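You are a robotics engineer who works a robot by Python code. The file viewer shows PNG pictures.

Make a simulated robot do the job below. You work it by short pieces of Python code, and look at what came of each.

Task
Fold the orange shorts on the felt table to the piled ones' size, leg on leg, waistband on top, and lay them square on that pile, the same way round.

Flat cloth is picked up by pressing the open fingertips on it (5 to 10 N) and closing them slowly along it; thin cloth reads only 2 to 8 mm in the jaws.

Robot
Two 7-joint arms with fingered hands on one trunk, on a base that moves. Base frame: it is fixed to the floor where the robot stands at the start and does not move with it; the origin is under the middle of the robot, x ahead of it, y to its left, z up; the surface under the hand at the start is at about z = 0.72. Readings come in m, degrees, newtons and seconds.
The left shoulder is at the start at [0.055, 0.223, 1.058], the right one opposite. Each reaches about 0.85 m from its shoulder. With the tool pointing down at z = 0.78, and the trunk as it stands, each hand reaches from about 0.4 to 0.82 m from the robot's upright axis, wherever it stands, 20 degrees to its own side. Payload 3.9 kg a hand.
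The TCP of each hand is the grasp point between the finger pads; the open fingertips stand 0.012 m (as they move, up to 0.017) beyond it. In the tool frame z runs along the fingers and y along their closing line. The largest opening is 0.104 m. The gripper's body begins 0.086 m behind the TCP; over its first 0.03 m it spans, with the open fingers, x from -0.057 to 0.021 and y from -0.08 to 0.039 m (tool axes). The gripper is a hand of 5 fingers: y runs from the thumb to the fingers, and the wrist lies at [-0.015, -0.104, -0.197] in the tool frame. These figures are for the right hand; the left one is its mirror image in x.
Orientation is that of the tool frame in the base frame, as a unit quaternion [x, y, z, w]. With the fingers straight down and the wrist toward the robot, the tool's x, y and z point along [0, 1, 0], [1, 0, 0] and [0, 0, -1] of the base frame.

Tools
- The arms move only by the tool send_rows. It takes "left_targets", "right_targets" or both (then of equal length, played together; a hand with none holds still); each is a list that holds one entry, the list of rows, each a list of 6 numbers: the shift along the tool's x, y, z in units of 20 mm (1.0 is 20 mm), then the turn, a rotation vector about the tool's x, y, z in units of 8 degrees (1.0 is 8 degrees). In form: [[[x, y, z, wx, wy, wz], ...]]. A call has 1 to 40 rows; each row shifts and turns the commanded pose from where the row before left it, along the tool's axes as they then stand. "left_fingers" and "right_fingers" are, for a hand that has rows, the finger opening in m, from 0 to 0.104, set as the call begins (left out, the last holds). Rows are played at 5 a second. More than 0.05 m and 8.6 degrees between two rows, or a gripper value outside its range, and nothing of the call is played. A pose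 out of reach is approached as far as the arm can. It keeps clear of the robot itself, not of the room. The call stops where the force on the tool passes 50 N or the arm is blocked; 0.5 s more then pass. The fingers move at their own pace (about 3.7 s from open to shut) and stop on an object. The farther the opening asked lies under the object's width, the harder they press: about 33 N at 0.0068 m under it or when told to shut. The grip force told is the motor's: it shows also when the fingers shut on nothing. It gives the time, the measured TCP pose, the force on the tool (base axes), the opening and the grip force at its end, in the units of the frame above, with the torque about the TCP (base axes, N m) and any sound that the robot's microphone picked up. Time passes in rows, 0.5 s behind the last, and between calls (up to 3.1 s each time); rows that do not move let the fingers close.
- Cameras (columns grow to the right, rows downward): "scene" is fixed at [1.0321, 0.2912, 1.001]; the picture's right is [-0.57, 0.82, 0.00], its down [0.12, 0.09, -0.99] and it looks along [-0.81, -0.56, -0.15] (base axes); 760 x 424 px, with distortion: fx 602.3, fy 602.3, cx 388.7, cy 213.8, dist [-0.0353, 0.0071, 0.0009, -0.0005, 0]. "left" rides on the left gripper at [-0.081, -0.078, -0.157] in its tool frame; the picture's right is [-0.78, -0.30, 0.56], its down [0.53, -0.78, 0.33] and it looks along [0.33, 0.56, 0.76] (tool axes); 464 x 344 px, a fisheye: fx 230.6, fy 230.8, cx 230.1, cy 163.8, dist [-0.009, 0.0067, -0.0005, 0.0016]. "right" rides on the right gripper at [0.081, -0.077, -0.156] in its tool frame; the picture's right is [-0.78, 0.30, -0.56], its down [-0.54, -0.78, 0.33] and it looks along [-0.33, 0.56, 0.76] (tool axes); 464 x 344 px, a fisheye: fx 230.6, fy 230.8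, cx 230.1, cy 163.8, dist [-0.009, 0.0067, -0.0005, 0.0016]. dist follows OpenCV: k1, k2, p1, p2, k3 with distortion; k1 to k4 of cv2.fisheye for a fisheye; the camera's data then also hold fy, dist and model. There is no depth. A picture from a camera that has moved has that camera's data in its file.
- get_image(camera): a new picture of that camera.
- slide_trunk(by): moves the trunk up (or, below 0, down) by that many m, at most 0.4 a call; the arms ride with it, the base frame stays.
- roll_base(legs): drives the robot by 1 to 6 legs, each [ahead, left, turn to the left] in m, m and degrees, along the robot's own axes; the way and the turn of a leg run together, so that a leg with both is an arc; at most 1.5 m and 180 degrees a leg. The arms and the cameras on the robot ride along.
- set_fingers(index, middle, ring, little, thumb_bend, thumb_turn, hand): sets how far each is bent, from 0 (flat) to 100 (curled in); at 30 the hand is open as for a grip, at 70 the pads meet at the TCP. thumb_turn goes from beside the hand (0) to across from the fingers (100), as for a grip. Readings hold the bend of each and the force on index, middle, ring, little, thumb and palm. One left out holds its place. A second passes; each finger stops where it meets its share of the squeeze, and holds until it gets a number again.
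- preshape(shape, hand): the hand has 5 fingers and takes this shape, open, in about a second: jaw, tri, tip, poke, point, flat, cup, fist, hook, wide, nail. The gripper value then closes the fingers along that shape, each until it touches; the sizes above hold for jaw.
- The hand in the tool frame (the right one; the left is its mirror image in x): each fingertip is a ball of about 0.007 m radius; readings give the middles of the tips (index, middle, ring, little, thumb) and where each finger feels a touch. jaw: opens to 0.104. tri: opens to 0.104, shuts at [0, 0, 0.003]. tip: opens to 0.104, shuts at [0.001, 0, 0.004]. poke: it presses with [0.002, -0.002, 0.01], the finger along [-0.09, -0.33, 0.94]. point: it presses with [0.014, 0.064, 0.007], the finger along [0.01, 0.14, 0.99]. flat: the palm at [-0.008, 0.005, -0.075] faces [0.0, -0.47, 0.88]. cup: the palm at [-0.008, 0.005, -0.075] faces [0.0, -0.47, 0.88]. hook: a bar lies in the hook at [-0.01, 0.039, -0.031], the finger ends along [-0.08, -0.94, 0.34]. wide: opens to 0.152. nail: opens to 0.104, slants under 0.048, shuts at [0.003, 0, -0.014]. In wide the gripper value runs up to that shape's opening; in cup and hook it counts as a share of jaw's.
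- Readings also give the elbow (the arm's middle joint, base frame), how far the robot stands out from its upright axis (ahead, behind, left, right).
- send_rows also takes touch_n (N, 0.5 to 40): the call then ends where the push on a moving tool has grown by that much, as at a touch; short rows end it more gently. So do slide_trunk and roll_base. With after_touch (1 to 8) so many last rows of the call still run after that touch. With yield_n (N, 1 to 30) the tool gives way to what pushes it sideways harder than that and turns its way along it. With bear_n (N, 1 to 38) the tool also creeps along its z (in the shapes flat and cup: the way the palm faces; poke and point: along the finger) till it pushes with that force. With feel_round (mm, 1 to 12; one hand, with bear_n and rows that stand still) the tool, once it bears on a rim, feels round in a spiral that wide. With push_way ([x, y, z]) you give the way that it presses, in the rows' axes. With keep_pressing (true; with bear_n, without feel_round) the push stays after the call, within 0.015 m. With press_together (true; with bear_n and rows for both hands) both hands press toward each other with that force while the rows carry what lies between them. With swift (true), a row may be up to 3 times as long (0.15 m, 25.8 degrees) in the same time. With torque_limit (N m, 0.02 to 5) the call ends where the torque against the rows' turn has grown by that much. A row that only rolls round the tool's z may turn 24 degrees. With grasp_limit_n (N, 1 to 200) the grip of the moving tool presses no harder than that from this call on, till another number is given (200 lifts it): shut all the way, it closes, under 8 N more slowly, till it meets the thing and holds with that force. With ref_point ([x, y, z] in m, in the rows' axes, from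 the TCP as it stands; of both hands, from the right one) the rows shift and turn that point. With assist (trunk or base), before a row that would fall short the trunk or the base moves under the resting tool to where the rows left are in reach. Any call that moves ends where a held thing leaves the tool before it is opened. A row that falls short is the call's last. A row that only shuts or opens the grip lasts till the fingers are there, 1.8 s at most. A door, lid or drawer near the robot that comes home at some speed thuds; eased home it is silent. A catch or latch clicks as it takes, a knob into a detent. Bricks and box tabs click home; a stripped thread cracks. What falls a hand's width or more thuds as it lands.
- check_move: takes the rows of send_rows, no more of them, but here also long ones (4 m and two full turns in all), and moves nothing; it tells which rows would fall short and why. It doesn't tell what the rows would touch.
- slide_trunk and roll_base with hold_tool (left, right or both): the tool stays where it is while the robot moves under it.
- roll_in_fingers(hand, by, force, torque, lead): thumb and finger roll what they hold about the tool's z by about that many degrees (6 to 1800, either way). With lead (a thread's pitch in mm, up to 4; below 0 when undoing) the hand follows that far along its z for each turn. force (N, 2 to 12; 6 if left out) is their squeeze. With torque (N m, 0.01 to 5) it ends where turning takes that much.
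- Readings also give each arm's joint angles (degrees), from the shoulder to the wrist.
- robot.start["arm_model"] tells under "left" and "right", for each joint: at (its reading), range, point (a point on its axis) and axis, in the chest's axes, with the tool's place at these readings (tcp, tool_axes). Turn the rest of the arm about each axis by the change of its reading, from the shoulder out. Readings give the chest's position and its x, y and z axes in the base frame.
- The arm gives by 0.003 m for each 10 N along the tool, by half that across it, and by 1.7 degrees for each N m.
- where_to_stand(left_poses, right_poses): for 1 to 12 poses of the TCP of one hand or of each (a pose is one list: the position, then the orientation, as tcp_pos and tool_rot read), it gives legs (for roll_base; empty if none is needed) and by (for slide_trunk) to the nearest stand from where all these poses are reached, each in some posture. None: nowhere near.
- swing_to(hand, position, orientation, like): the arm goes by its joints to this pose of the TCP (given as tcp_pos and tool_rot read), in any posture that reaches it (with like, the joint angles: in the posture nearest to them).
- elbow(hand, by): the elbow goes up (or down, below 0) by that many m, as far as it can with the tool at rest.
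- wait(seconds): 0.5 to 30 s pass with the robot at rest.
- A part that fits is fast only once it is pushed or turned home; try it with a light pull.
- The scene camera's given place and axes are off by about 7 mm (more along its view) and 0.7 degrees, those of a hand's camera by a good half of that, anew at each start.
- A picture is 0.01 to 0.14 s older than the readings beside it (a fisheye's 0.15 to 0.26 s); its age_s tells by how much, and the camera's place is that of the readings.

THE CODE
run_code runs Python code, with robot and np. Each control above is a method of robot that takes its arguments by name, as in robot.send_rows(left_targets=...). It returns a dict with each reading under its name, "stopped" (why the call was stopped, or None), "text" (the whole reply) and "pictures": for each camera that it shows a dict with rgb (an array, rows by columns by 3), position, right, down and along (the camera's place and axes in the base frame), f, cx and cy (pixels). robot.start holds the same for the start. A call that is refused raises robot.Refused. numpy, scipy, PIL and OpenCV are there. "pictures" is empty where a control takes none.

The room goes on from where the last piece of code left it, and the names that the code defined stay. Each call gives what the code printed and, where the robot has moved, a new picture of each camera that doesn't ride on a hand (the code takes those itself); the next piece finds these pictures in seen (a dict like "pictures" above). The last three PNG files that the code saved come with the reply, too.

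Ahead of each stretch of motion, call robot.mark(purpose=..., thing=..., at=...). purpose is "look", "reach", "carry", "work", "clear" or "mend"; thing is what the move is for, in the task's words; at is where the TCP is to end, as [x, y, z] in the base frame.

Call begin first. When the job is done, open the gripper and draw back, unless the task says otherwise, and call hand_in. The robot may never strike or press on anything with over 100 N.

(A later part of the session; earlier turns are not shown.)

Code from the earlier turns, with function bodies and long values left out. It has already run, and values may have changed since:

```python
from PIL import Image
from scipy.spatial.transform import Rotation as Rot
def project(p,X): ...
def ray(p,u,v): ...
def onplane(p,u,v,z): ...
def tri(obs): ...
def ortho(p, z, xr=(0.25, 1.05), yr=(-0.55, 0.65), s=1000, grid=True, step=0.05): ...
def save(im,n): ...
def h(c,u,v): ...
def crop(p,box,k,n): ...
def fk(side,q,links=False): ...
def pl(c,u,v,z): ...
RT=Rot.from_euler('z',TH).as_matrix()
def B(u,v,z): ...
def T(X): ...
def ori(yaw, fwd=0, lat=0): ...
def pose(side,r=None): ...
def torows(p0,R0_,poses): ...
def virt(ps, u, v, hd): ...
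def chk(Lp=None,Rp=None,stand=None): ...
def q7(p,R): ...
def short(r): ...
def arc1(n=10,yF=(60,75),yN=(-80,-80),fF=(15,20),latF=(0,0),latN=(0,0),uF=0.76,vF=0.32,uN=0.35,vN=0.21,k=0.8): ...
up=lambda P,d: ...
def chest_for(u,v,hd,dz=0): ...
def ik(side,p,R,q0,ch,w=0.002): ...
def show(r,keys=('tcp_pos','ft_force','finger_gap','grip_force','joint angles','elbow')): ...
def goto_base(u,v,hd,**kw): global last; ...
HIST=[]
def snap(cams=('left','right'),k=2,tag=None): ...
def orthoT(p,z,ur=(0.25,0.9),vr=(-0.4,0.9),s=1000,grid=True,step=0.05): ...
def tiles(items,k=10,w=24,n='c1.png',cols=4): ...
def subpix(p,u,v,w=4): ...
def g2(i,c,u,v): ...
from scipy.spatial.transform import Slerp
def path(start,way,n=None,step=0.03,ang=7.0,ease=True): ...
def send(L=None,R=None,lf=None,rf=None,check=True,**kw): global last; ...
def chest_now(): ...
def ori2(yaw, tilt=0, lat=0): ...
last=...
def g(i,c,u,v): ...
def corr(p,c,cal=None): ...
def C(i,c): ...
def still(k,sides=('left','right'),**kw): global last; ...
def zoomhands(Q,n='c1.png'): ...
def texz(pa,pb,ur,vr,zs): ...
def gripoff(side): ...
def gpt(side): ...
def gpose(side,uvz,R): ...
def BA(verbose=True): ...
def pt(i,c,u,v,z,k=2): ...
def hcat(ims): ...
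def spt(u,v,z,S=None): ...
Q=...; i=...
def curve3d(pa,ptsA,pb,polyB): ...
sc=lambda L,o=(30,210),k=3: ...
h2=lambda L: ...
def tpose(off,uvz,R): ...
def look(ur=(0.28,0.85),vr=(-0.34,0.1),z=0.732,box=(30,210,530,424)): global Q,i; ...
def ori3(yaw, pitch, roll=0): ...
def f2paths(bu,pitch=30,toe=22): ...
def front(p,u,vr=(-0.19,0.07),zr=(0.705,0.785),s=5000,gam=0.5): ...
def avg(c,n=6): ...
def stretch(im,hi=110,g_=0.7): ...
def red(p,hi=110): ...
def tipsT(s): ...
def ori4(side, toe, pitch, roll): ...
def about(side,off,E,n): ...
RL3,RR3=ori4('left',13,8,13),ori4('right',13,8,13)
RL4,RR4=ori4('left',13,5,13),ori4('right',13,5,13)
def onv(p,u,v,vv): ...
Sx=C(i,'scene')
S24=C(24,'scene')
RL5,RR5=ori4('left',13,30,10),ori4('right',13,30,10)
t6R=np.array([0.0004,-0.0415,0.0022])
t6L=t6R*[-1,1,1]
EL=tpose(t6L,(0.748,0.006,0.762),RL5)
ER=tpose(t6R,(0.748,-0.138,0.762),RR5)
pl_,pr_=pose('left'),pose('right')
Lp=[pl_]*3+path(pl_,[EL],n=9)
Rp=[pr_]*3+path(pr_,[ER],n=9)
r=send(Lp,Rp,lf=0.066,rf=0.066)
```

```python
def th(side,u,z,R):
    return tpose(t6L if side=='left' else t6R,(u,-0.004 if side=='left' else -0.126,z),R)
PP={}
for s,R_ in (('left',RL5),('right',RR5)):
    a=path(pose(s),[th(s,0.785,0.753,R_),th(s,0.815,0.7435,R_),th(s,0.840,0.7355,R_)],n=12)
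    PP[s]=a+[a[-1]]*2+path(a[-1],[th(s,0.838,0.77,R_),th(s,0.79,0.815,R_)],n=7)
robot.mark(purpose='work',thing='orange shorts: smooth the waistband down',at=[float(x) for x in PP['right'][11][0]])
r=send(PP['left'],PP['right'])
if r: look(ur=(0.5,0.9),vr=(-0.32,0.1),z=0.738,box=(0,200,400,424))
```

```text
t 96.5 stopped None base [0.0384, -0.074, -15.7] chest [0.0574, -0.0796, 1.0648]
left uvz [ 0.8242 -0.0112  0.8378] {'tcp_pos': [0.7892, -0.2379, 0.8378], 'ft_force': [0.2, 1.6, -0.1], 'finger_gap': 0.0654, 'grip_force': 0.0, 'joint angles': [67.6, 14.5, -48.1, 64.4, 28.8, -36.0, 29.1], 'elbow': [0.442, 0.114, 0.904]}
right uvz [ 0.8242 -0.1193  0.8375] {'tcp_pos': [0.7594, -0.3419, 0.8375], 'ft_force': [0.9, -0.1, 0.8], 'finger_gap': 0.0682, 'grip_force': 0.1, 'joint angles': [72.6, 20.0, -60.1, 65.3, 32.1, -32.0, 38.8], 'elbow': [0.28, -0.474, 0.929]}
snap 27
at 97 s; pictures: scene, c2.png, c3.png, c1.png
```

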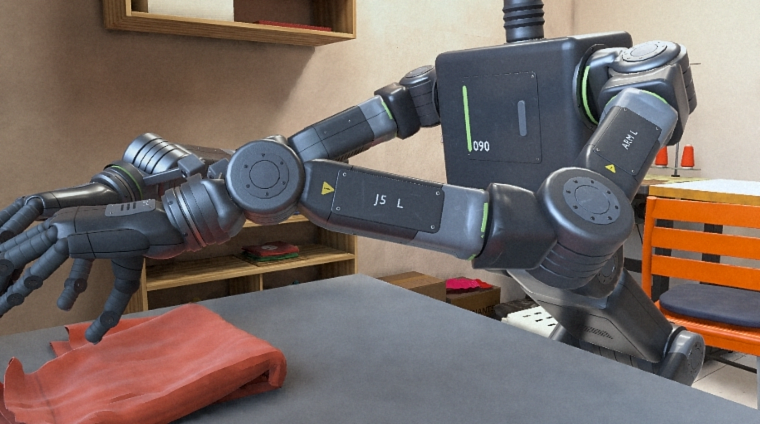

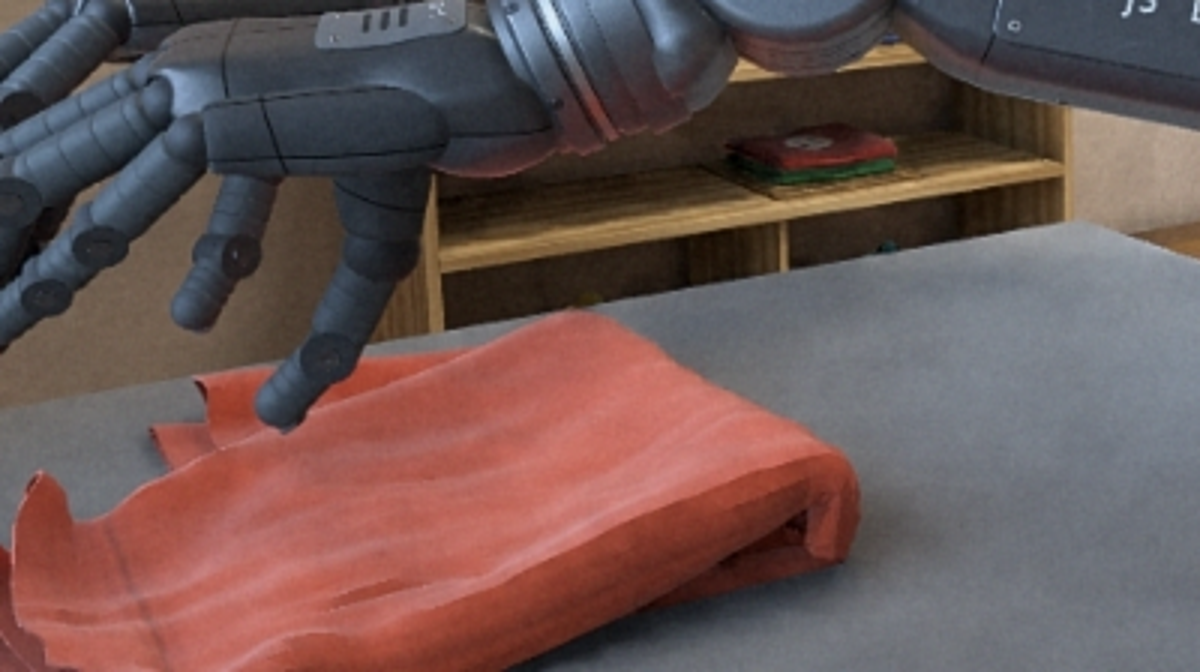

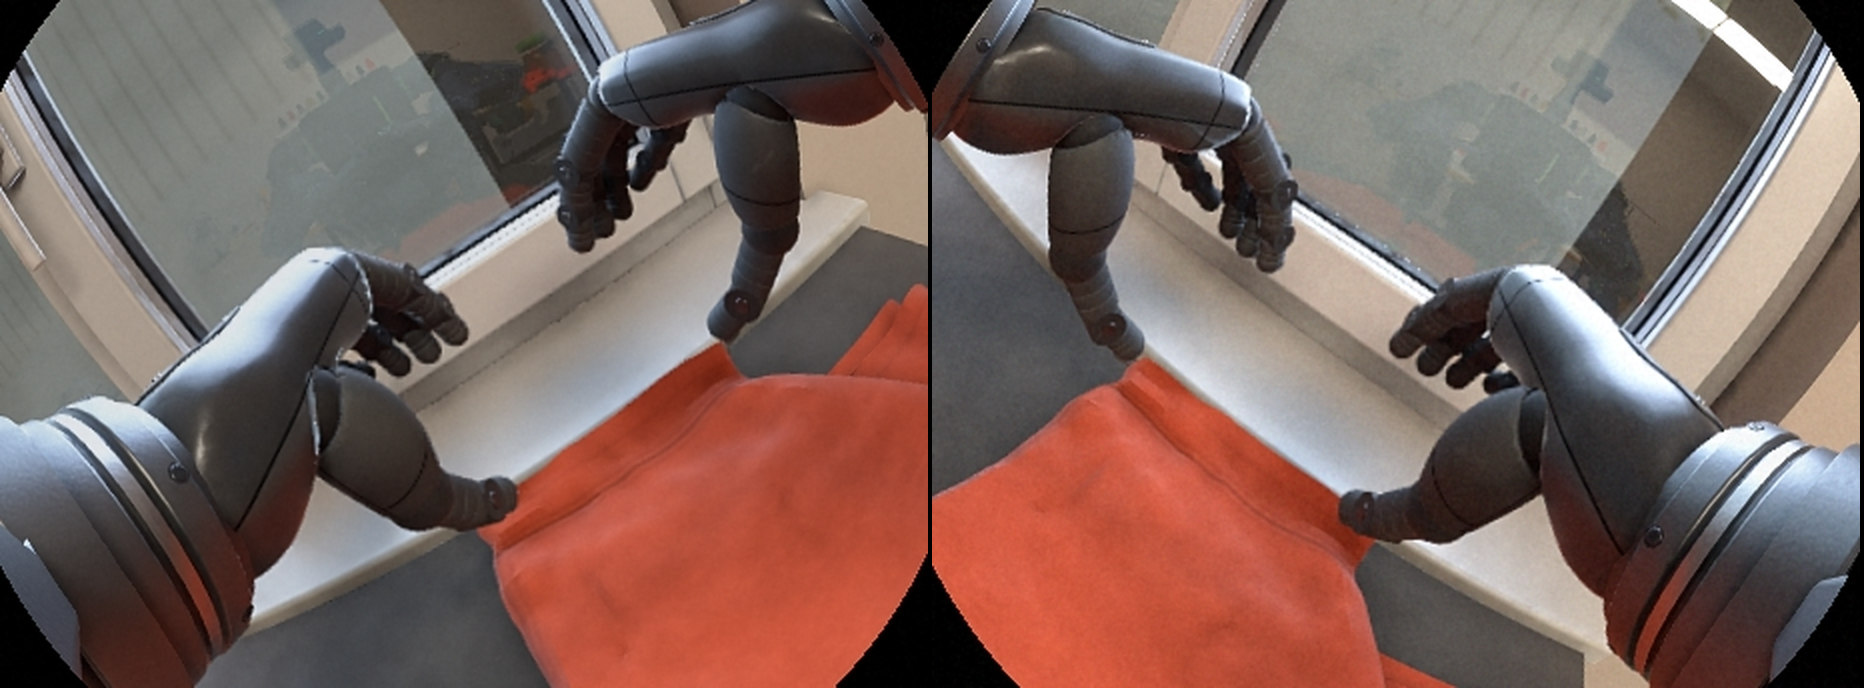

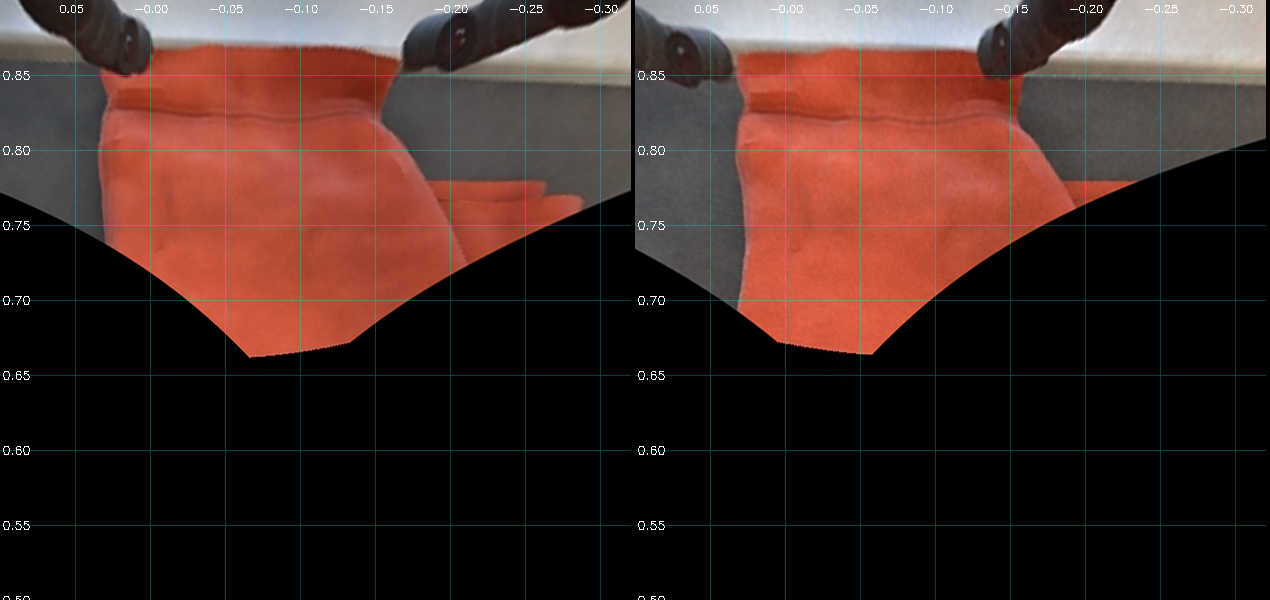

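```python
RL6,RR6=ori4('left',11,10,5),ori4('right',11,10,5)
t4R=np.array([[0.0057,0.027,0.004],[-0.011,0.027,0.004],[-0.0275,0.028,0],[-0.042,0.031,-0.0125],[0.0004,-0.0287,0.0027]]); t4L=t4R*[-1,1,1]
EL=tpose(t4L[4],(0.583,-0.002,0.785),RL6); ER=tpose(t4R[4],(0.583,-0.212,0.785),RR6)
Lp=path(pose('left'),[(B(0.70,-0.008,0.835),ori4('left',12,18,7)),EL],n=11); Rp=path(pose('right'),[(B(0.70,-0.17,0.835),ori4('right',12,18,7)),ER],n=11)
robot.mark(purpose='reach',thing='folded orange shorts, at the fold',at=[float(x) for x in ER[0]-[0,0,0.055]])
r=send(Lp,Rp,lf=0.04,rf=0.04)
if r: look(ur=(0.5,0.9),vr=(-0.32,0.1),z=0.742,box=(0,200,400,424))
```

```text
t 99.4 stopped None base [0.0384, -0.074, -15.7] chest [0.056, -0.0797, 1.0645]
left uvz [ 0.6096 -0.0079  0.7931] {'tcp_pos': [0.5838, -0.1756, 0.7931], 'ft_force': [0.0, 0.6, -0.2], 'finger_gap': 0.0407, 'grip_force': 0.2, 'joint angles': [53.7, 25.1, -50.5, 109.9, 21.8, -80.0, 48.1], 'elbow': [0.401, 0.1849, 0.852]}
right uvz [ 0.6099 -0.2074  0.7933] {'tcp_pos': [0.5291, -0.3675, 0.7933], 'ft_force': [0.4, 0.1, 0.4], 'finger_gap': 0.039, 'grip_force': 0.1, 'joint angles': [62.0, 47.1, -61.0, 114.1, 34.5, -65.1, 53.8], 'elbow': [0.156, -0.576, 0.925]}
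snap 28
at 99 s; pictures: scene, c2.png, c3.png, c1.png
```

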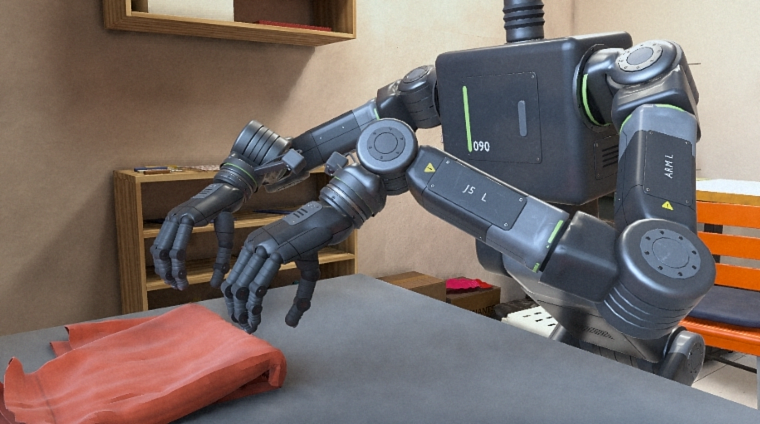

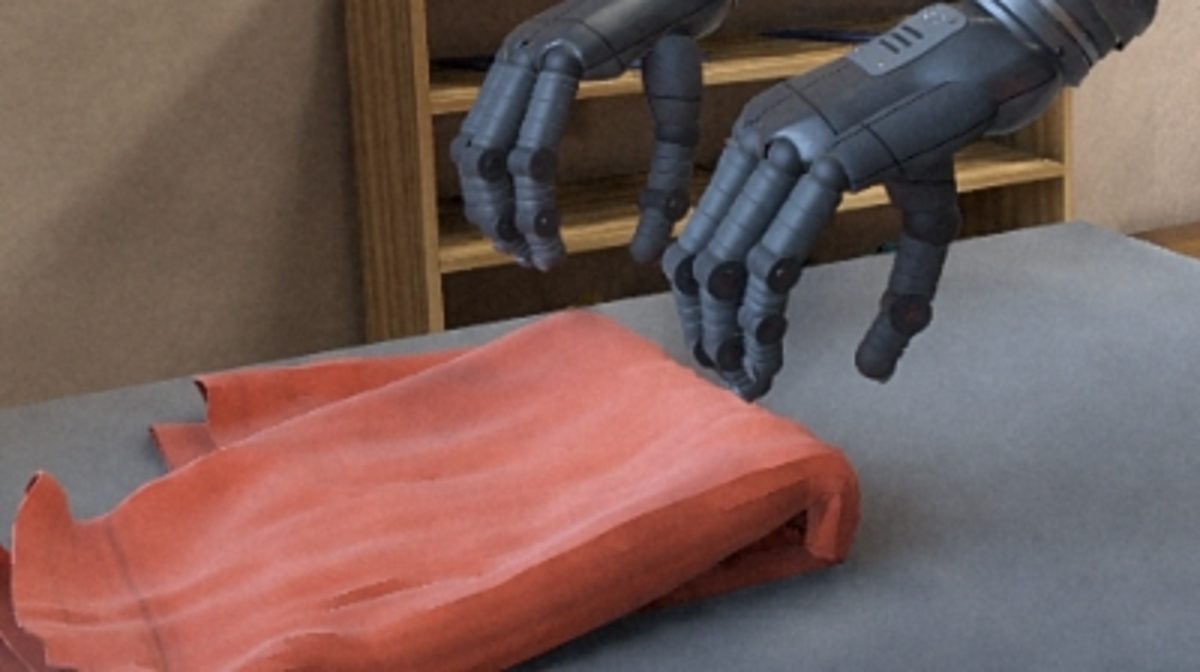

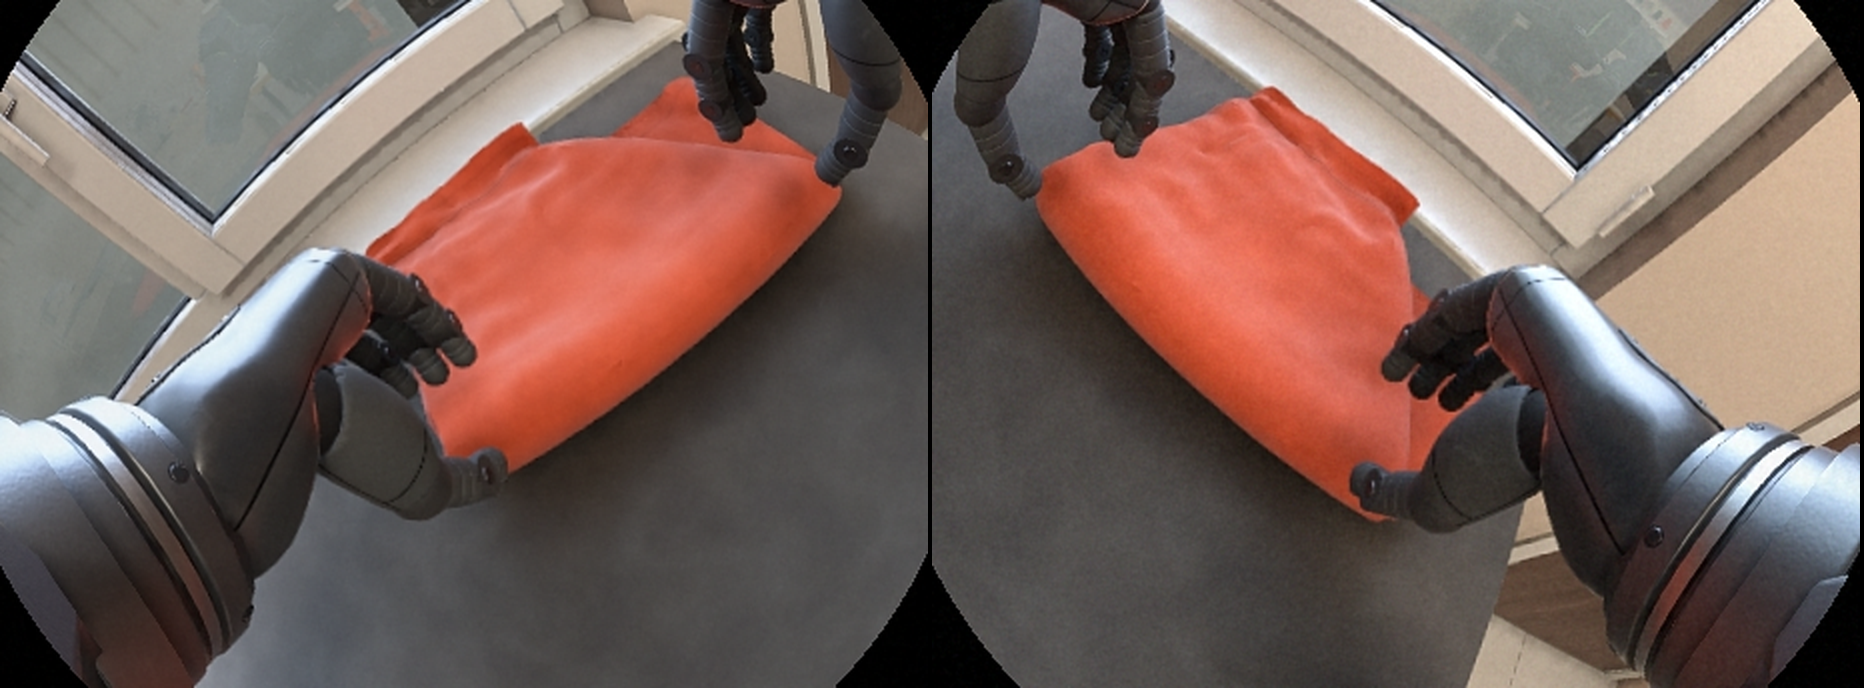

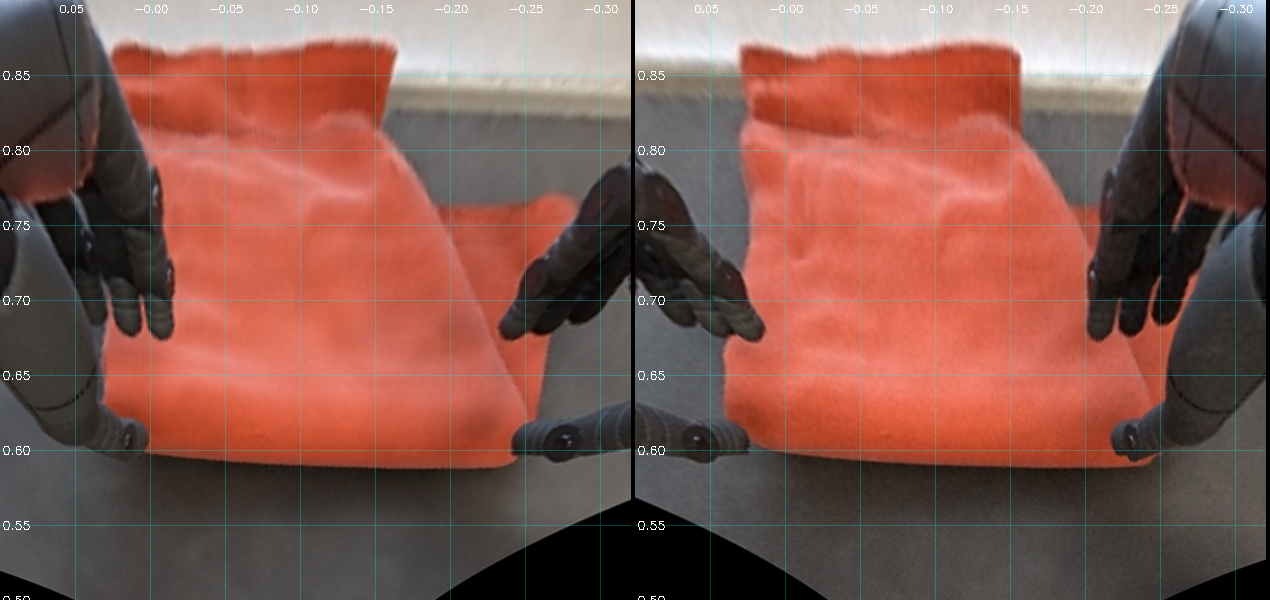

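```python
RL6,RR6=ori4('left',9,11,5),ori4('right',13,11,5)
EL=tpose(t4L[4],(0.588,-0.003,0.7292),RL6); ER=tpose(t4R[4],(0.579,-0.213,0.7292),RR6)
for P_,t_ in ((EL,t4L),(ER,t4R)): print(((t_@P_[1].T+P_[0])@RT).round(4))
Lp=path(pose('left'),[EL],n=10); Rp=path(pose('right'),[ER],n=10)
robot.mark(purpose='reach',thing='folded orange shorts, at the fold',at=[float(x) for x in ER[0]])
r=send(Lp,Rp)
if r:
    look(ur=(0.5,0.9),vr=(-0.32,0.1),z=0.742,box=(100,250,340,424)); print(r['left_finger forces'],r['right_finger forces'],r['left_wrist_torque'],r['right_wrist_torque'])
    print(tipsT('left').round(4),tipsT('right').round(4)); crop(Q['scene'],(100,250,340,424),5,'c1.png')
```

```text
[[ 6.413e-01 -1.690e-02  7.390e-01]
 [ 6.442e-01 -5.000e-04  7.376e-01]
 [ 6.473e-01  1.600e-02  7.403e-01]
 [ 6.505e-01  3.120e-02  7.518e-01]
 [ 5.880e-01 -3.000e-03  7.292e-01]]
[[ 0.6312 -0.1954  0.739 ]
 [ 0.6352 -0.2116  0.7376]
 [ 0.6395 -0.2278  0.7403]
 [ 0.6438 -0.2428  0.7518]
 [ 0.579  -0.213   0.7292]]
t 101.7 stopped None base [0.0384, -0.074, -15.7] chest [0.0553, -0.0796, 1.0648]
left uvz [ 0.6155 -0.0069  0.7383] {'tcp_pos': [0.5897, -0.1763, 0.7383], 'ft_force': [-0.5, -0.1, 1.4], 'finger_gap': 0.0407, 'grip_force': 0.1, 'joint angles': [48.5, 25.3, -53.2, 105.5, 15.1, -71.3, 50.4], 'elbow': [0.382, 0.191, 0.833]}
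right uvz [ 0.6056 -0.207   0.7372] {'tcp_pos': [0.5251, -0.3659, 0.7372], 'ft_force': [0.2, 0.1, 1.2], 'finger_gap': 0.039, 'grip_force': 0.1, 'joint angles': [55.2, 46.8, -62.7, 110.8, 27.7, -57.0, 53.9], 'elbow': [0.141, -0.57, 0.902]}
snap 29
[0.0, 0.0, 0.1, 0.0, 0.0, 0.0] [0.0, 0.0, 0.0, 0.0, 0.1, 0.0] [-0.06, -0.07, -0.05] [-0.01, 0.01, 0.03]
[[ 0.6409 -0.0181  0.7409]
 [ 0.6442 -0.      0.7395]
 [ 0.6469  0.0168  0.7412]
 [ 0.6499  0.0323  0.7521]
 [ 0.589  -0.0029  0.7299]] [[ 0.6312 -0.1947  0.739 ]
 [ 0.6351 -0.2115  0.7376]
 [ 0.6392 -0.2265  0.7402]
 [ 0.6414 -0.2441  0.7504]
 [ 0.5792 -0.213   0.7289]]
at 102 s; pictures: scene, c2.png, c3.png, c1.png
```

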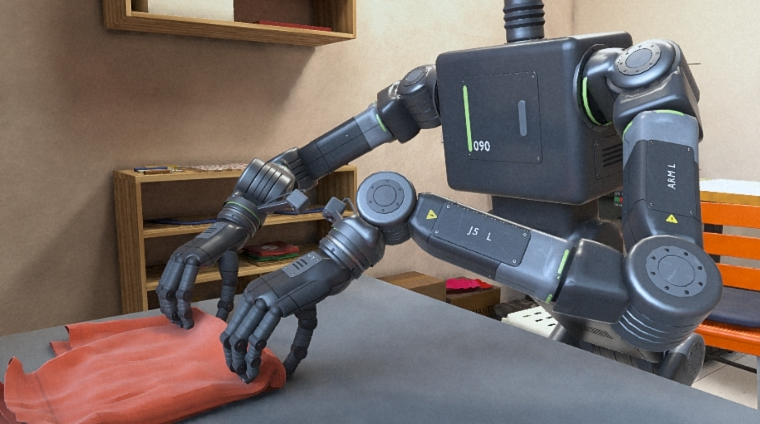

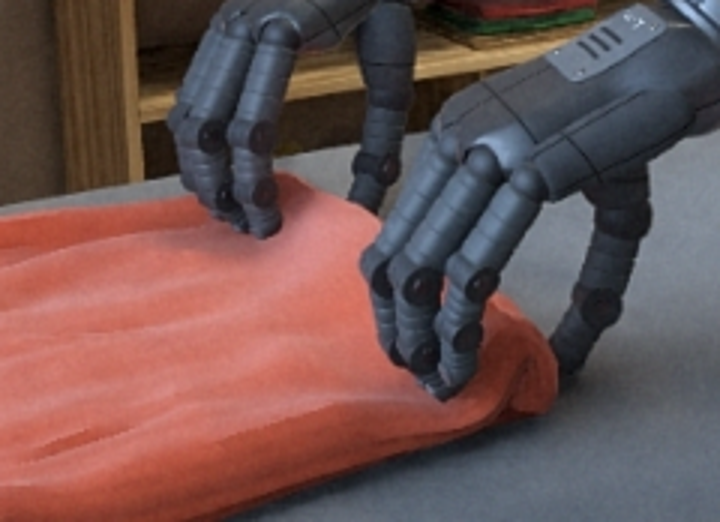

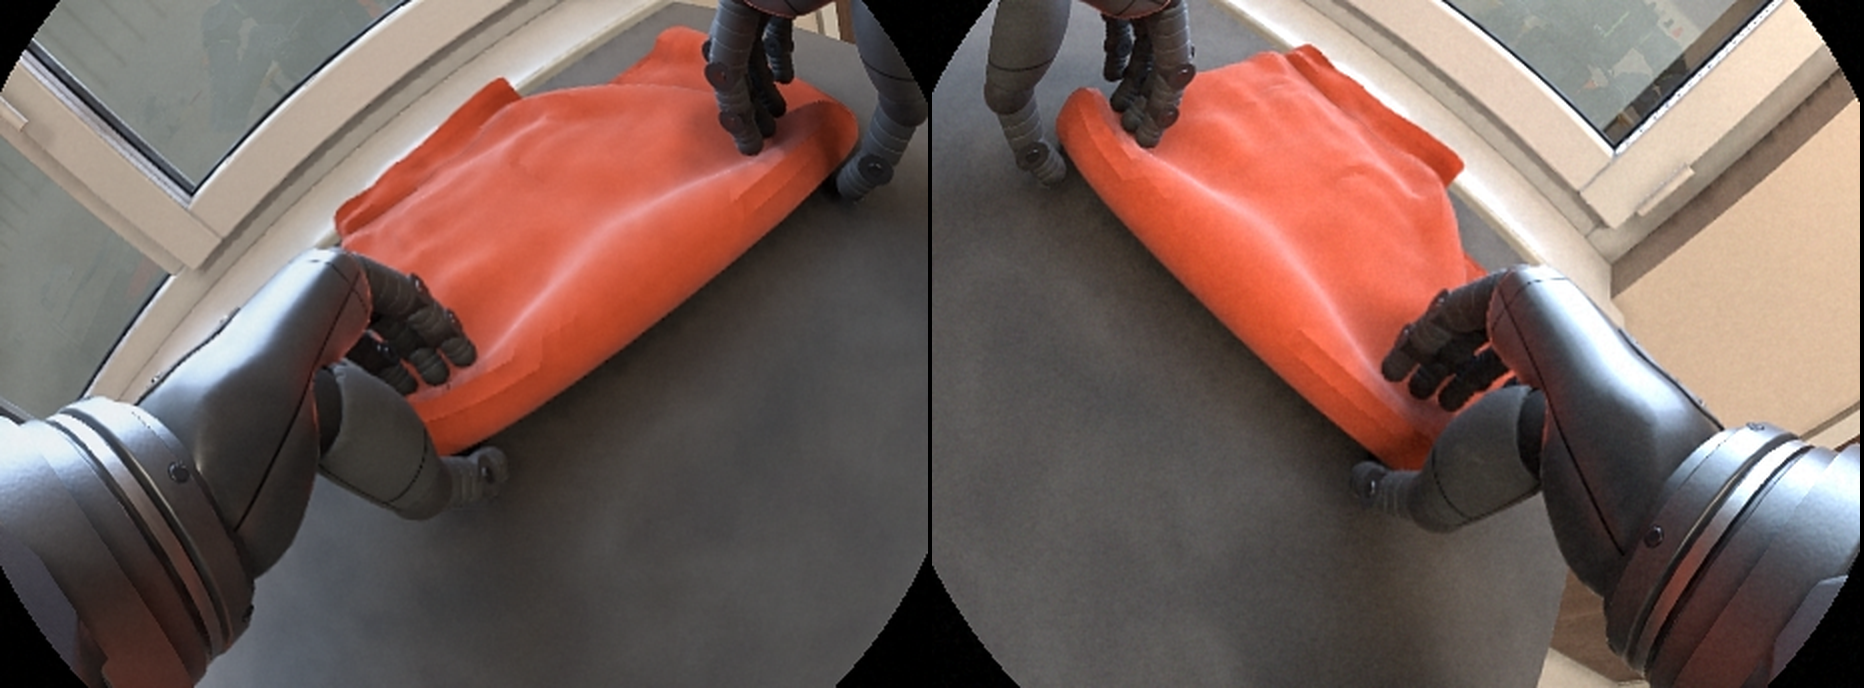

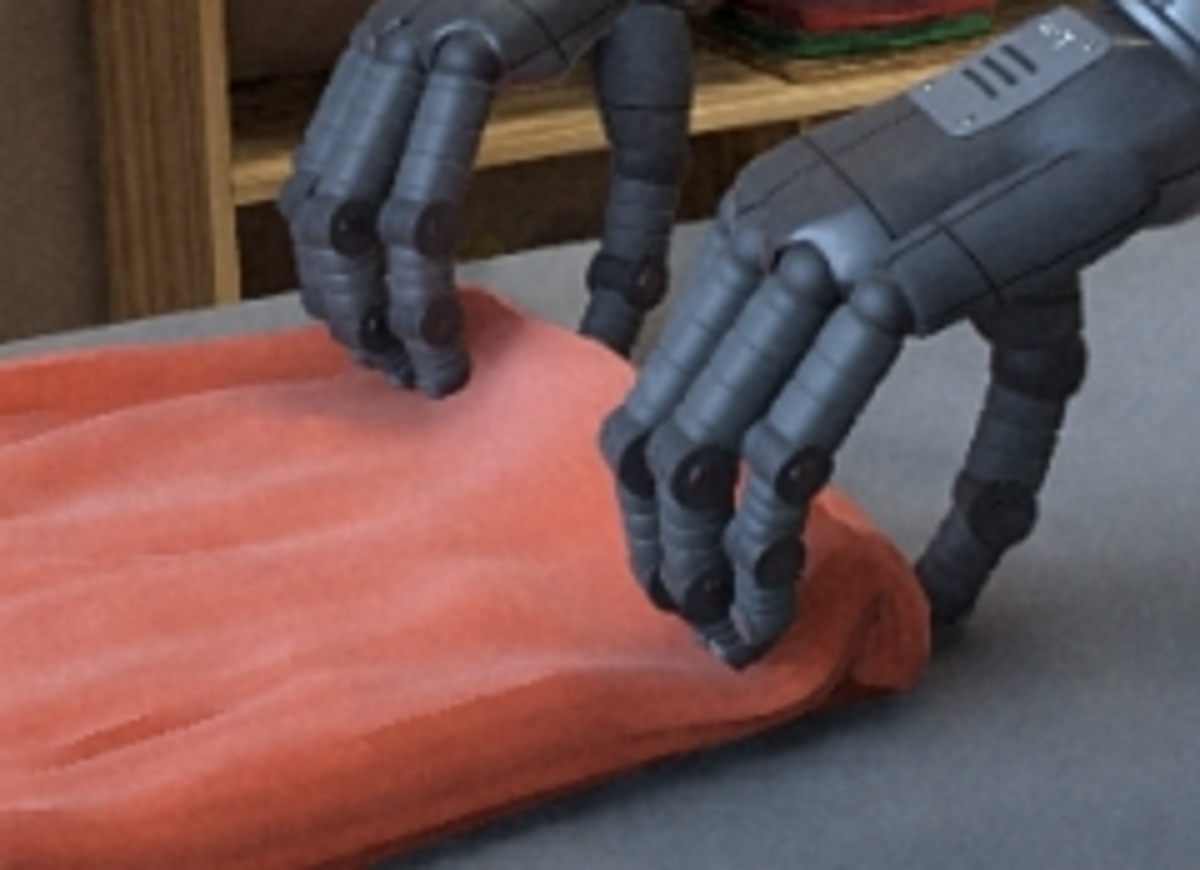

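```python
pl_,pr_=pose('left'),pose('right')
RL7,RR7=ori4('left',9,8,5),ori4('right',13,8,5)
def lerpR(A,Bm,f): return Slerp([0,1],Rot.from_matrix([A,Bm]))(f).as_matrix()
Lp=[(pl_[0]+B(0.015,0.0,0)*min(k/8,1)+[0,0,-0.002*min(k/2,1)],lerpR(pl_[1],RL7,min(k/3,1))) for k in range(1,13)]
Rp=[(pr_[0]+B(0.015,-0.002,0)*min(k/8,1)+[0,0,-0.0015*min(k/2,1)],lerpR(pr_[1],RR7,min(k/3,1))) for k in range(1,13)]
robot.mark(purpose='reach',thing='folded orange shorts: grip the fold',at=[float(x) for x in Rp[-1][0]])
r=send(Lp,Rp,lf=0.0,rf=0.0,bear_n=5,grasp_limit_n=16)
if r:
    look(ur=(0.5,0.9),vr=(-0.32,0.1),z=0.742,box=(0,200,400,424)); print(r['left_finger forces'],r['right_finger forces'],r['left_bend'],r['right_bend'])
    print(tipsT('left').round(4),tipsT('right').round(4)); crop(Q['scene'],(100,250,340,424),5,'c1.png')
```

```text
t 104.6 stopped None base [0.0384, -0.074, -15.7] chest [0.0542, -0.0793, 1.0648]
left uvz [ 0.6301 -0.0084  0.7393] {'tcp_pos': [0.6034, -0.1818, 0.7393], 'ft_force': [-1.3, -1.9, 5.8], 'finger_gap': 0.0002, 'grip_force': 15.3, 'joint angles': [51.2, 23.3, -52.5, 100.7, 18.6, -72.2, 48.3], 'elbow': [0.391, 0.177, 0.84]}
right uvz [ 0.6202 -0.2085  0.7401] {'tcp_pos': [0.5387, -0.3714, 0.7401], 'ft_force': [-1.1, 3.1, 6.9], 'finger_gap': 0.0, 'grip_force': 16.1, 'joint angles': [58.7, 45.0, -62.9, 106.0, 34.4, -57.8, 49.2], 'elbow': [0.157, -0.567, 0.908]}
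snap 30
[0.0, 0.0, 0.1, 0.1, 0.0, 0.0] [0.1, 0.1, 0.0, 0.0, 0.0, 0.0] [67.0, 71.0, 71.0, 72.0, 65.0, 100.0] [70.0, 71.0, 71.0, 72.0, 65.0, 99.0]
[[ 0.6344 -0.0128  0.7356]
 [ 0.6379  0.0015  0.7366]
 [ 0.6363  0.0175  0.7366]
 [ 0.6376  0.0347  0.7482]
 [ 0.6151 -0.0074  0.7344]] [[ 0.6187 -0.196   0.7375]
 [ 0.626  -0.2187  0.7356]
 [ 0.628  -0.2352  0.7375]
 [ 0.6315 -0.2509  0.7481]
 [ 0.6016 -0.2072  0.7338]]
at 105 s; pictures: scene, c2.png, c3.png, c1.png
```

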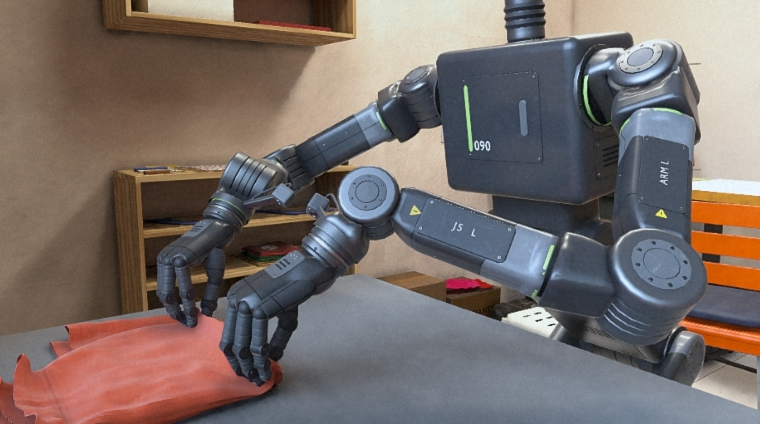

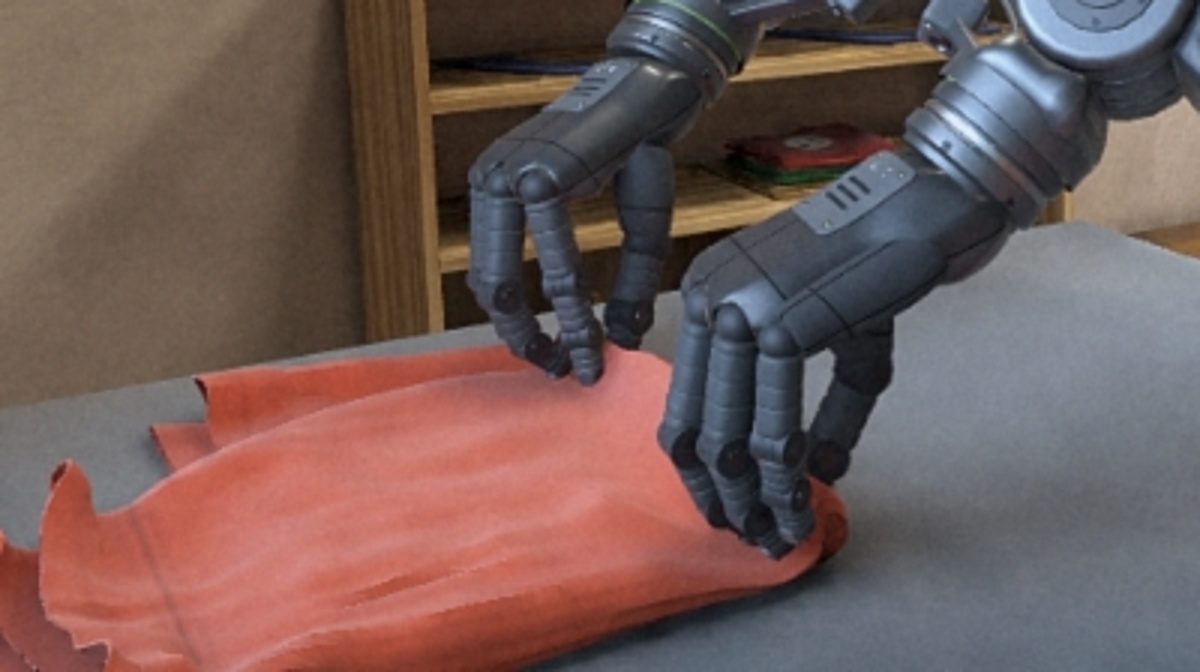

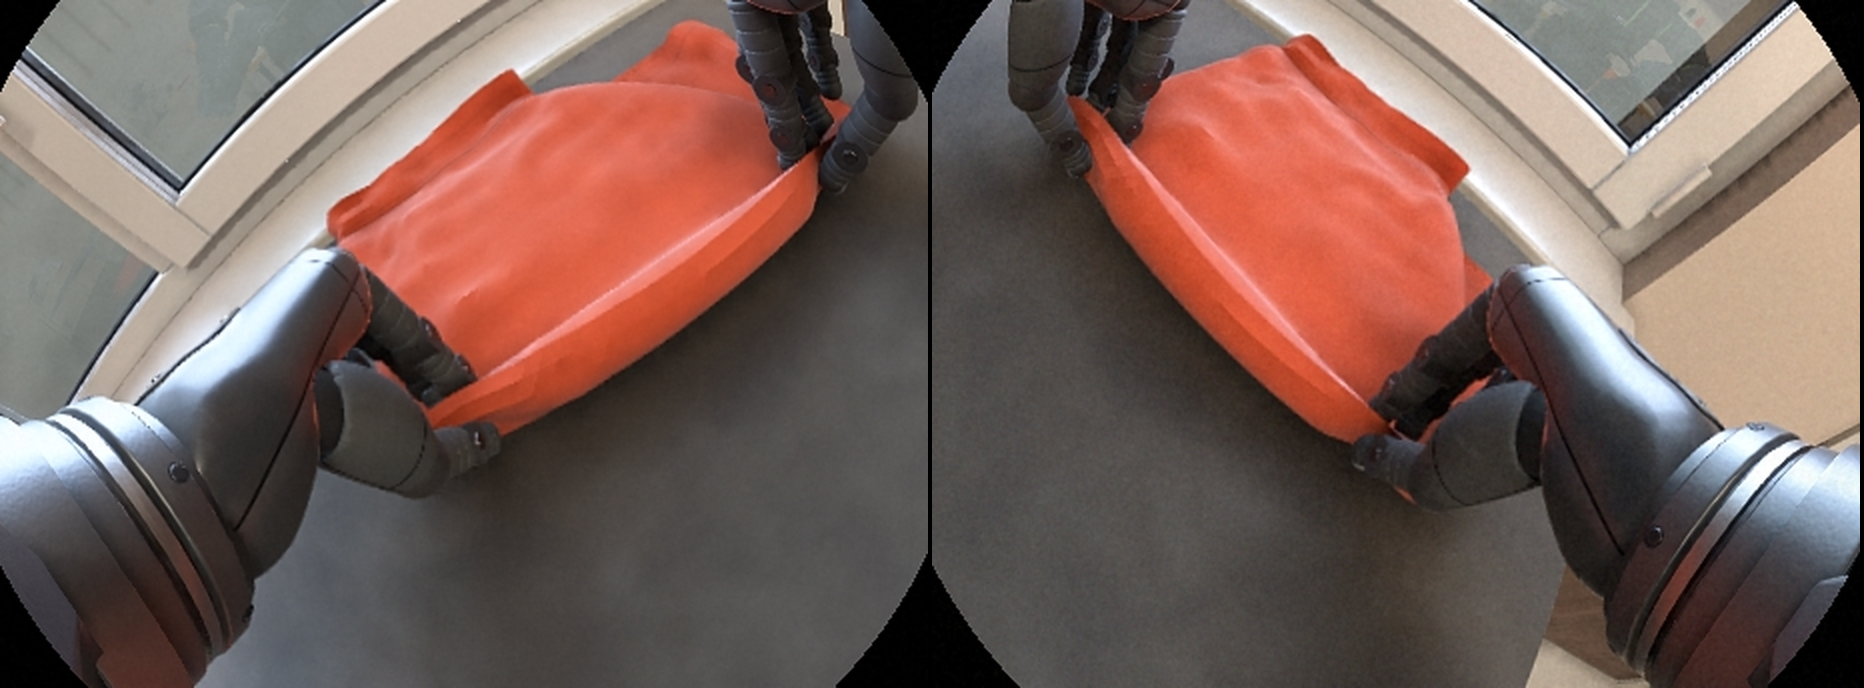

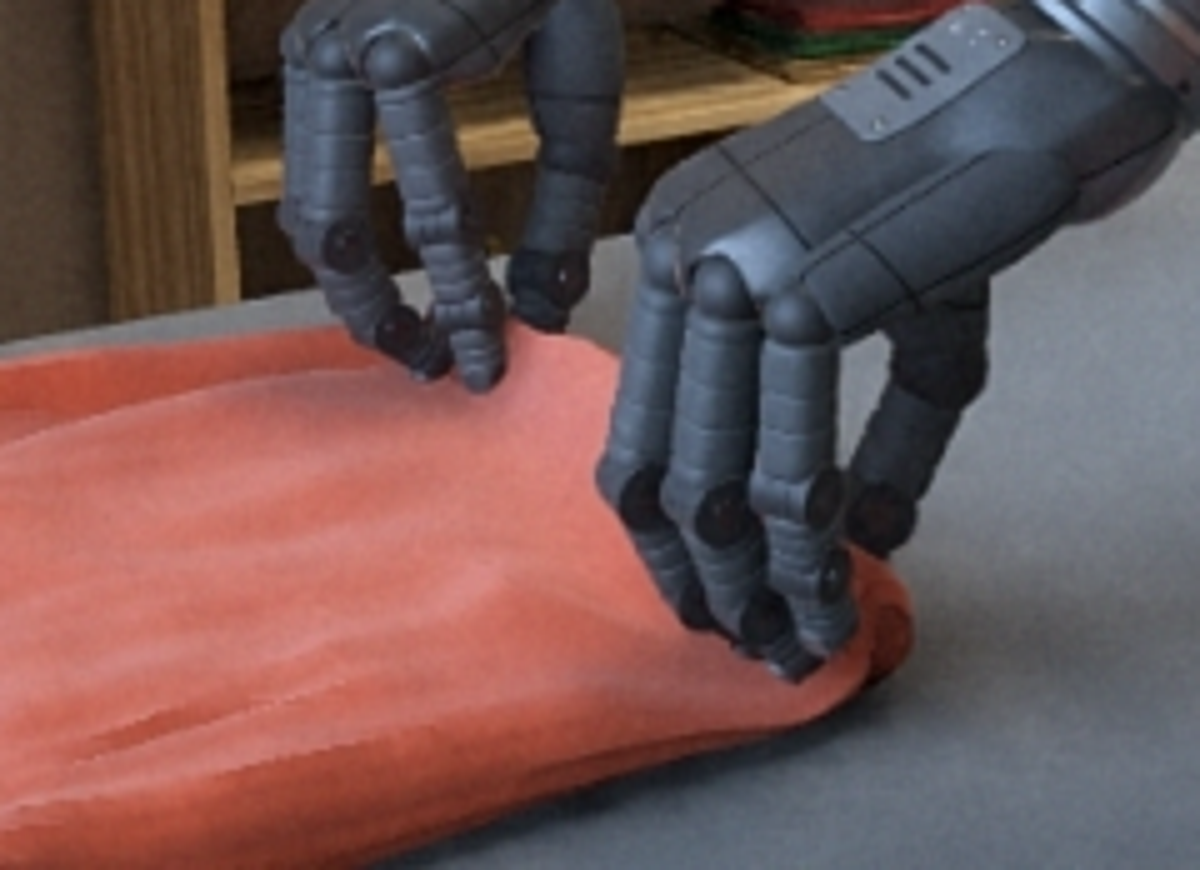

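```python
save(hcat([orthoT(C(k,c),0.0,(-0.6,0.9),(0.2,1.9),400,step=0.2) for k,c in ((0,'left'),(19,'right'))]),'c1.png')
crop(HIST[0]['left'],(90,270,300,344),7,'c2.png')
save(hcat([np.array(Image.fromarray(HIST[19]['right']['rgb']).crop((0,30,120,230)).resize((600,1000),Image.BICUBIC)),np.array(Image.fromarray(HIST[1]['left']['rgb']).crop((80,200,200,344)).resize((840,1008),Image.BICUBIC))]),'c3.png')
for vv in (0.65,0.8,0.95,1.1):
    r=robot.where_to_stand(left_poses=[q7(B(0.37,vv+0.1,0.78),ori4('left',10,35,5)),q7(B(0.6,vv+0.1,1.03),ori4('left',10,8,5))],right_poses=[q7(B(0.37,vv-0.1,0.78),ori4('right',10,35,5)),q7(B(0.6,vv-0.1,1.03),ori4('right',10,8,5))]); print(vv,r['text'].replace('\n',' '))
print(last['stands out'])
```

```text
0.65 legs: [[0.0, 0.45, 0.0], [0.0, 0.0, 15.0]] by: 0.0
0.8 legs: [[0.0, 0.6, 0.0], [0.0, 0.0, 15.0]] by: 0.0
0.95 legs: [[0.0, 0.675, 0.0], [0.0, 0.0, 15.0]] by: 0.0
1.1 legs: [[-0.075, 0.825, 0.0], [0.0, 0.0, 15.0]] by: -0.1
[0.62, 0.42, 0.41, 0.52]
at 105 s; pictures: scene, c1.png, c2.png, c3.png
```

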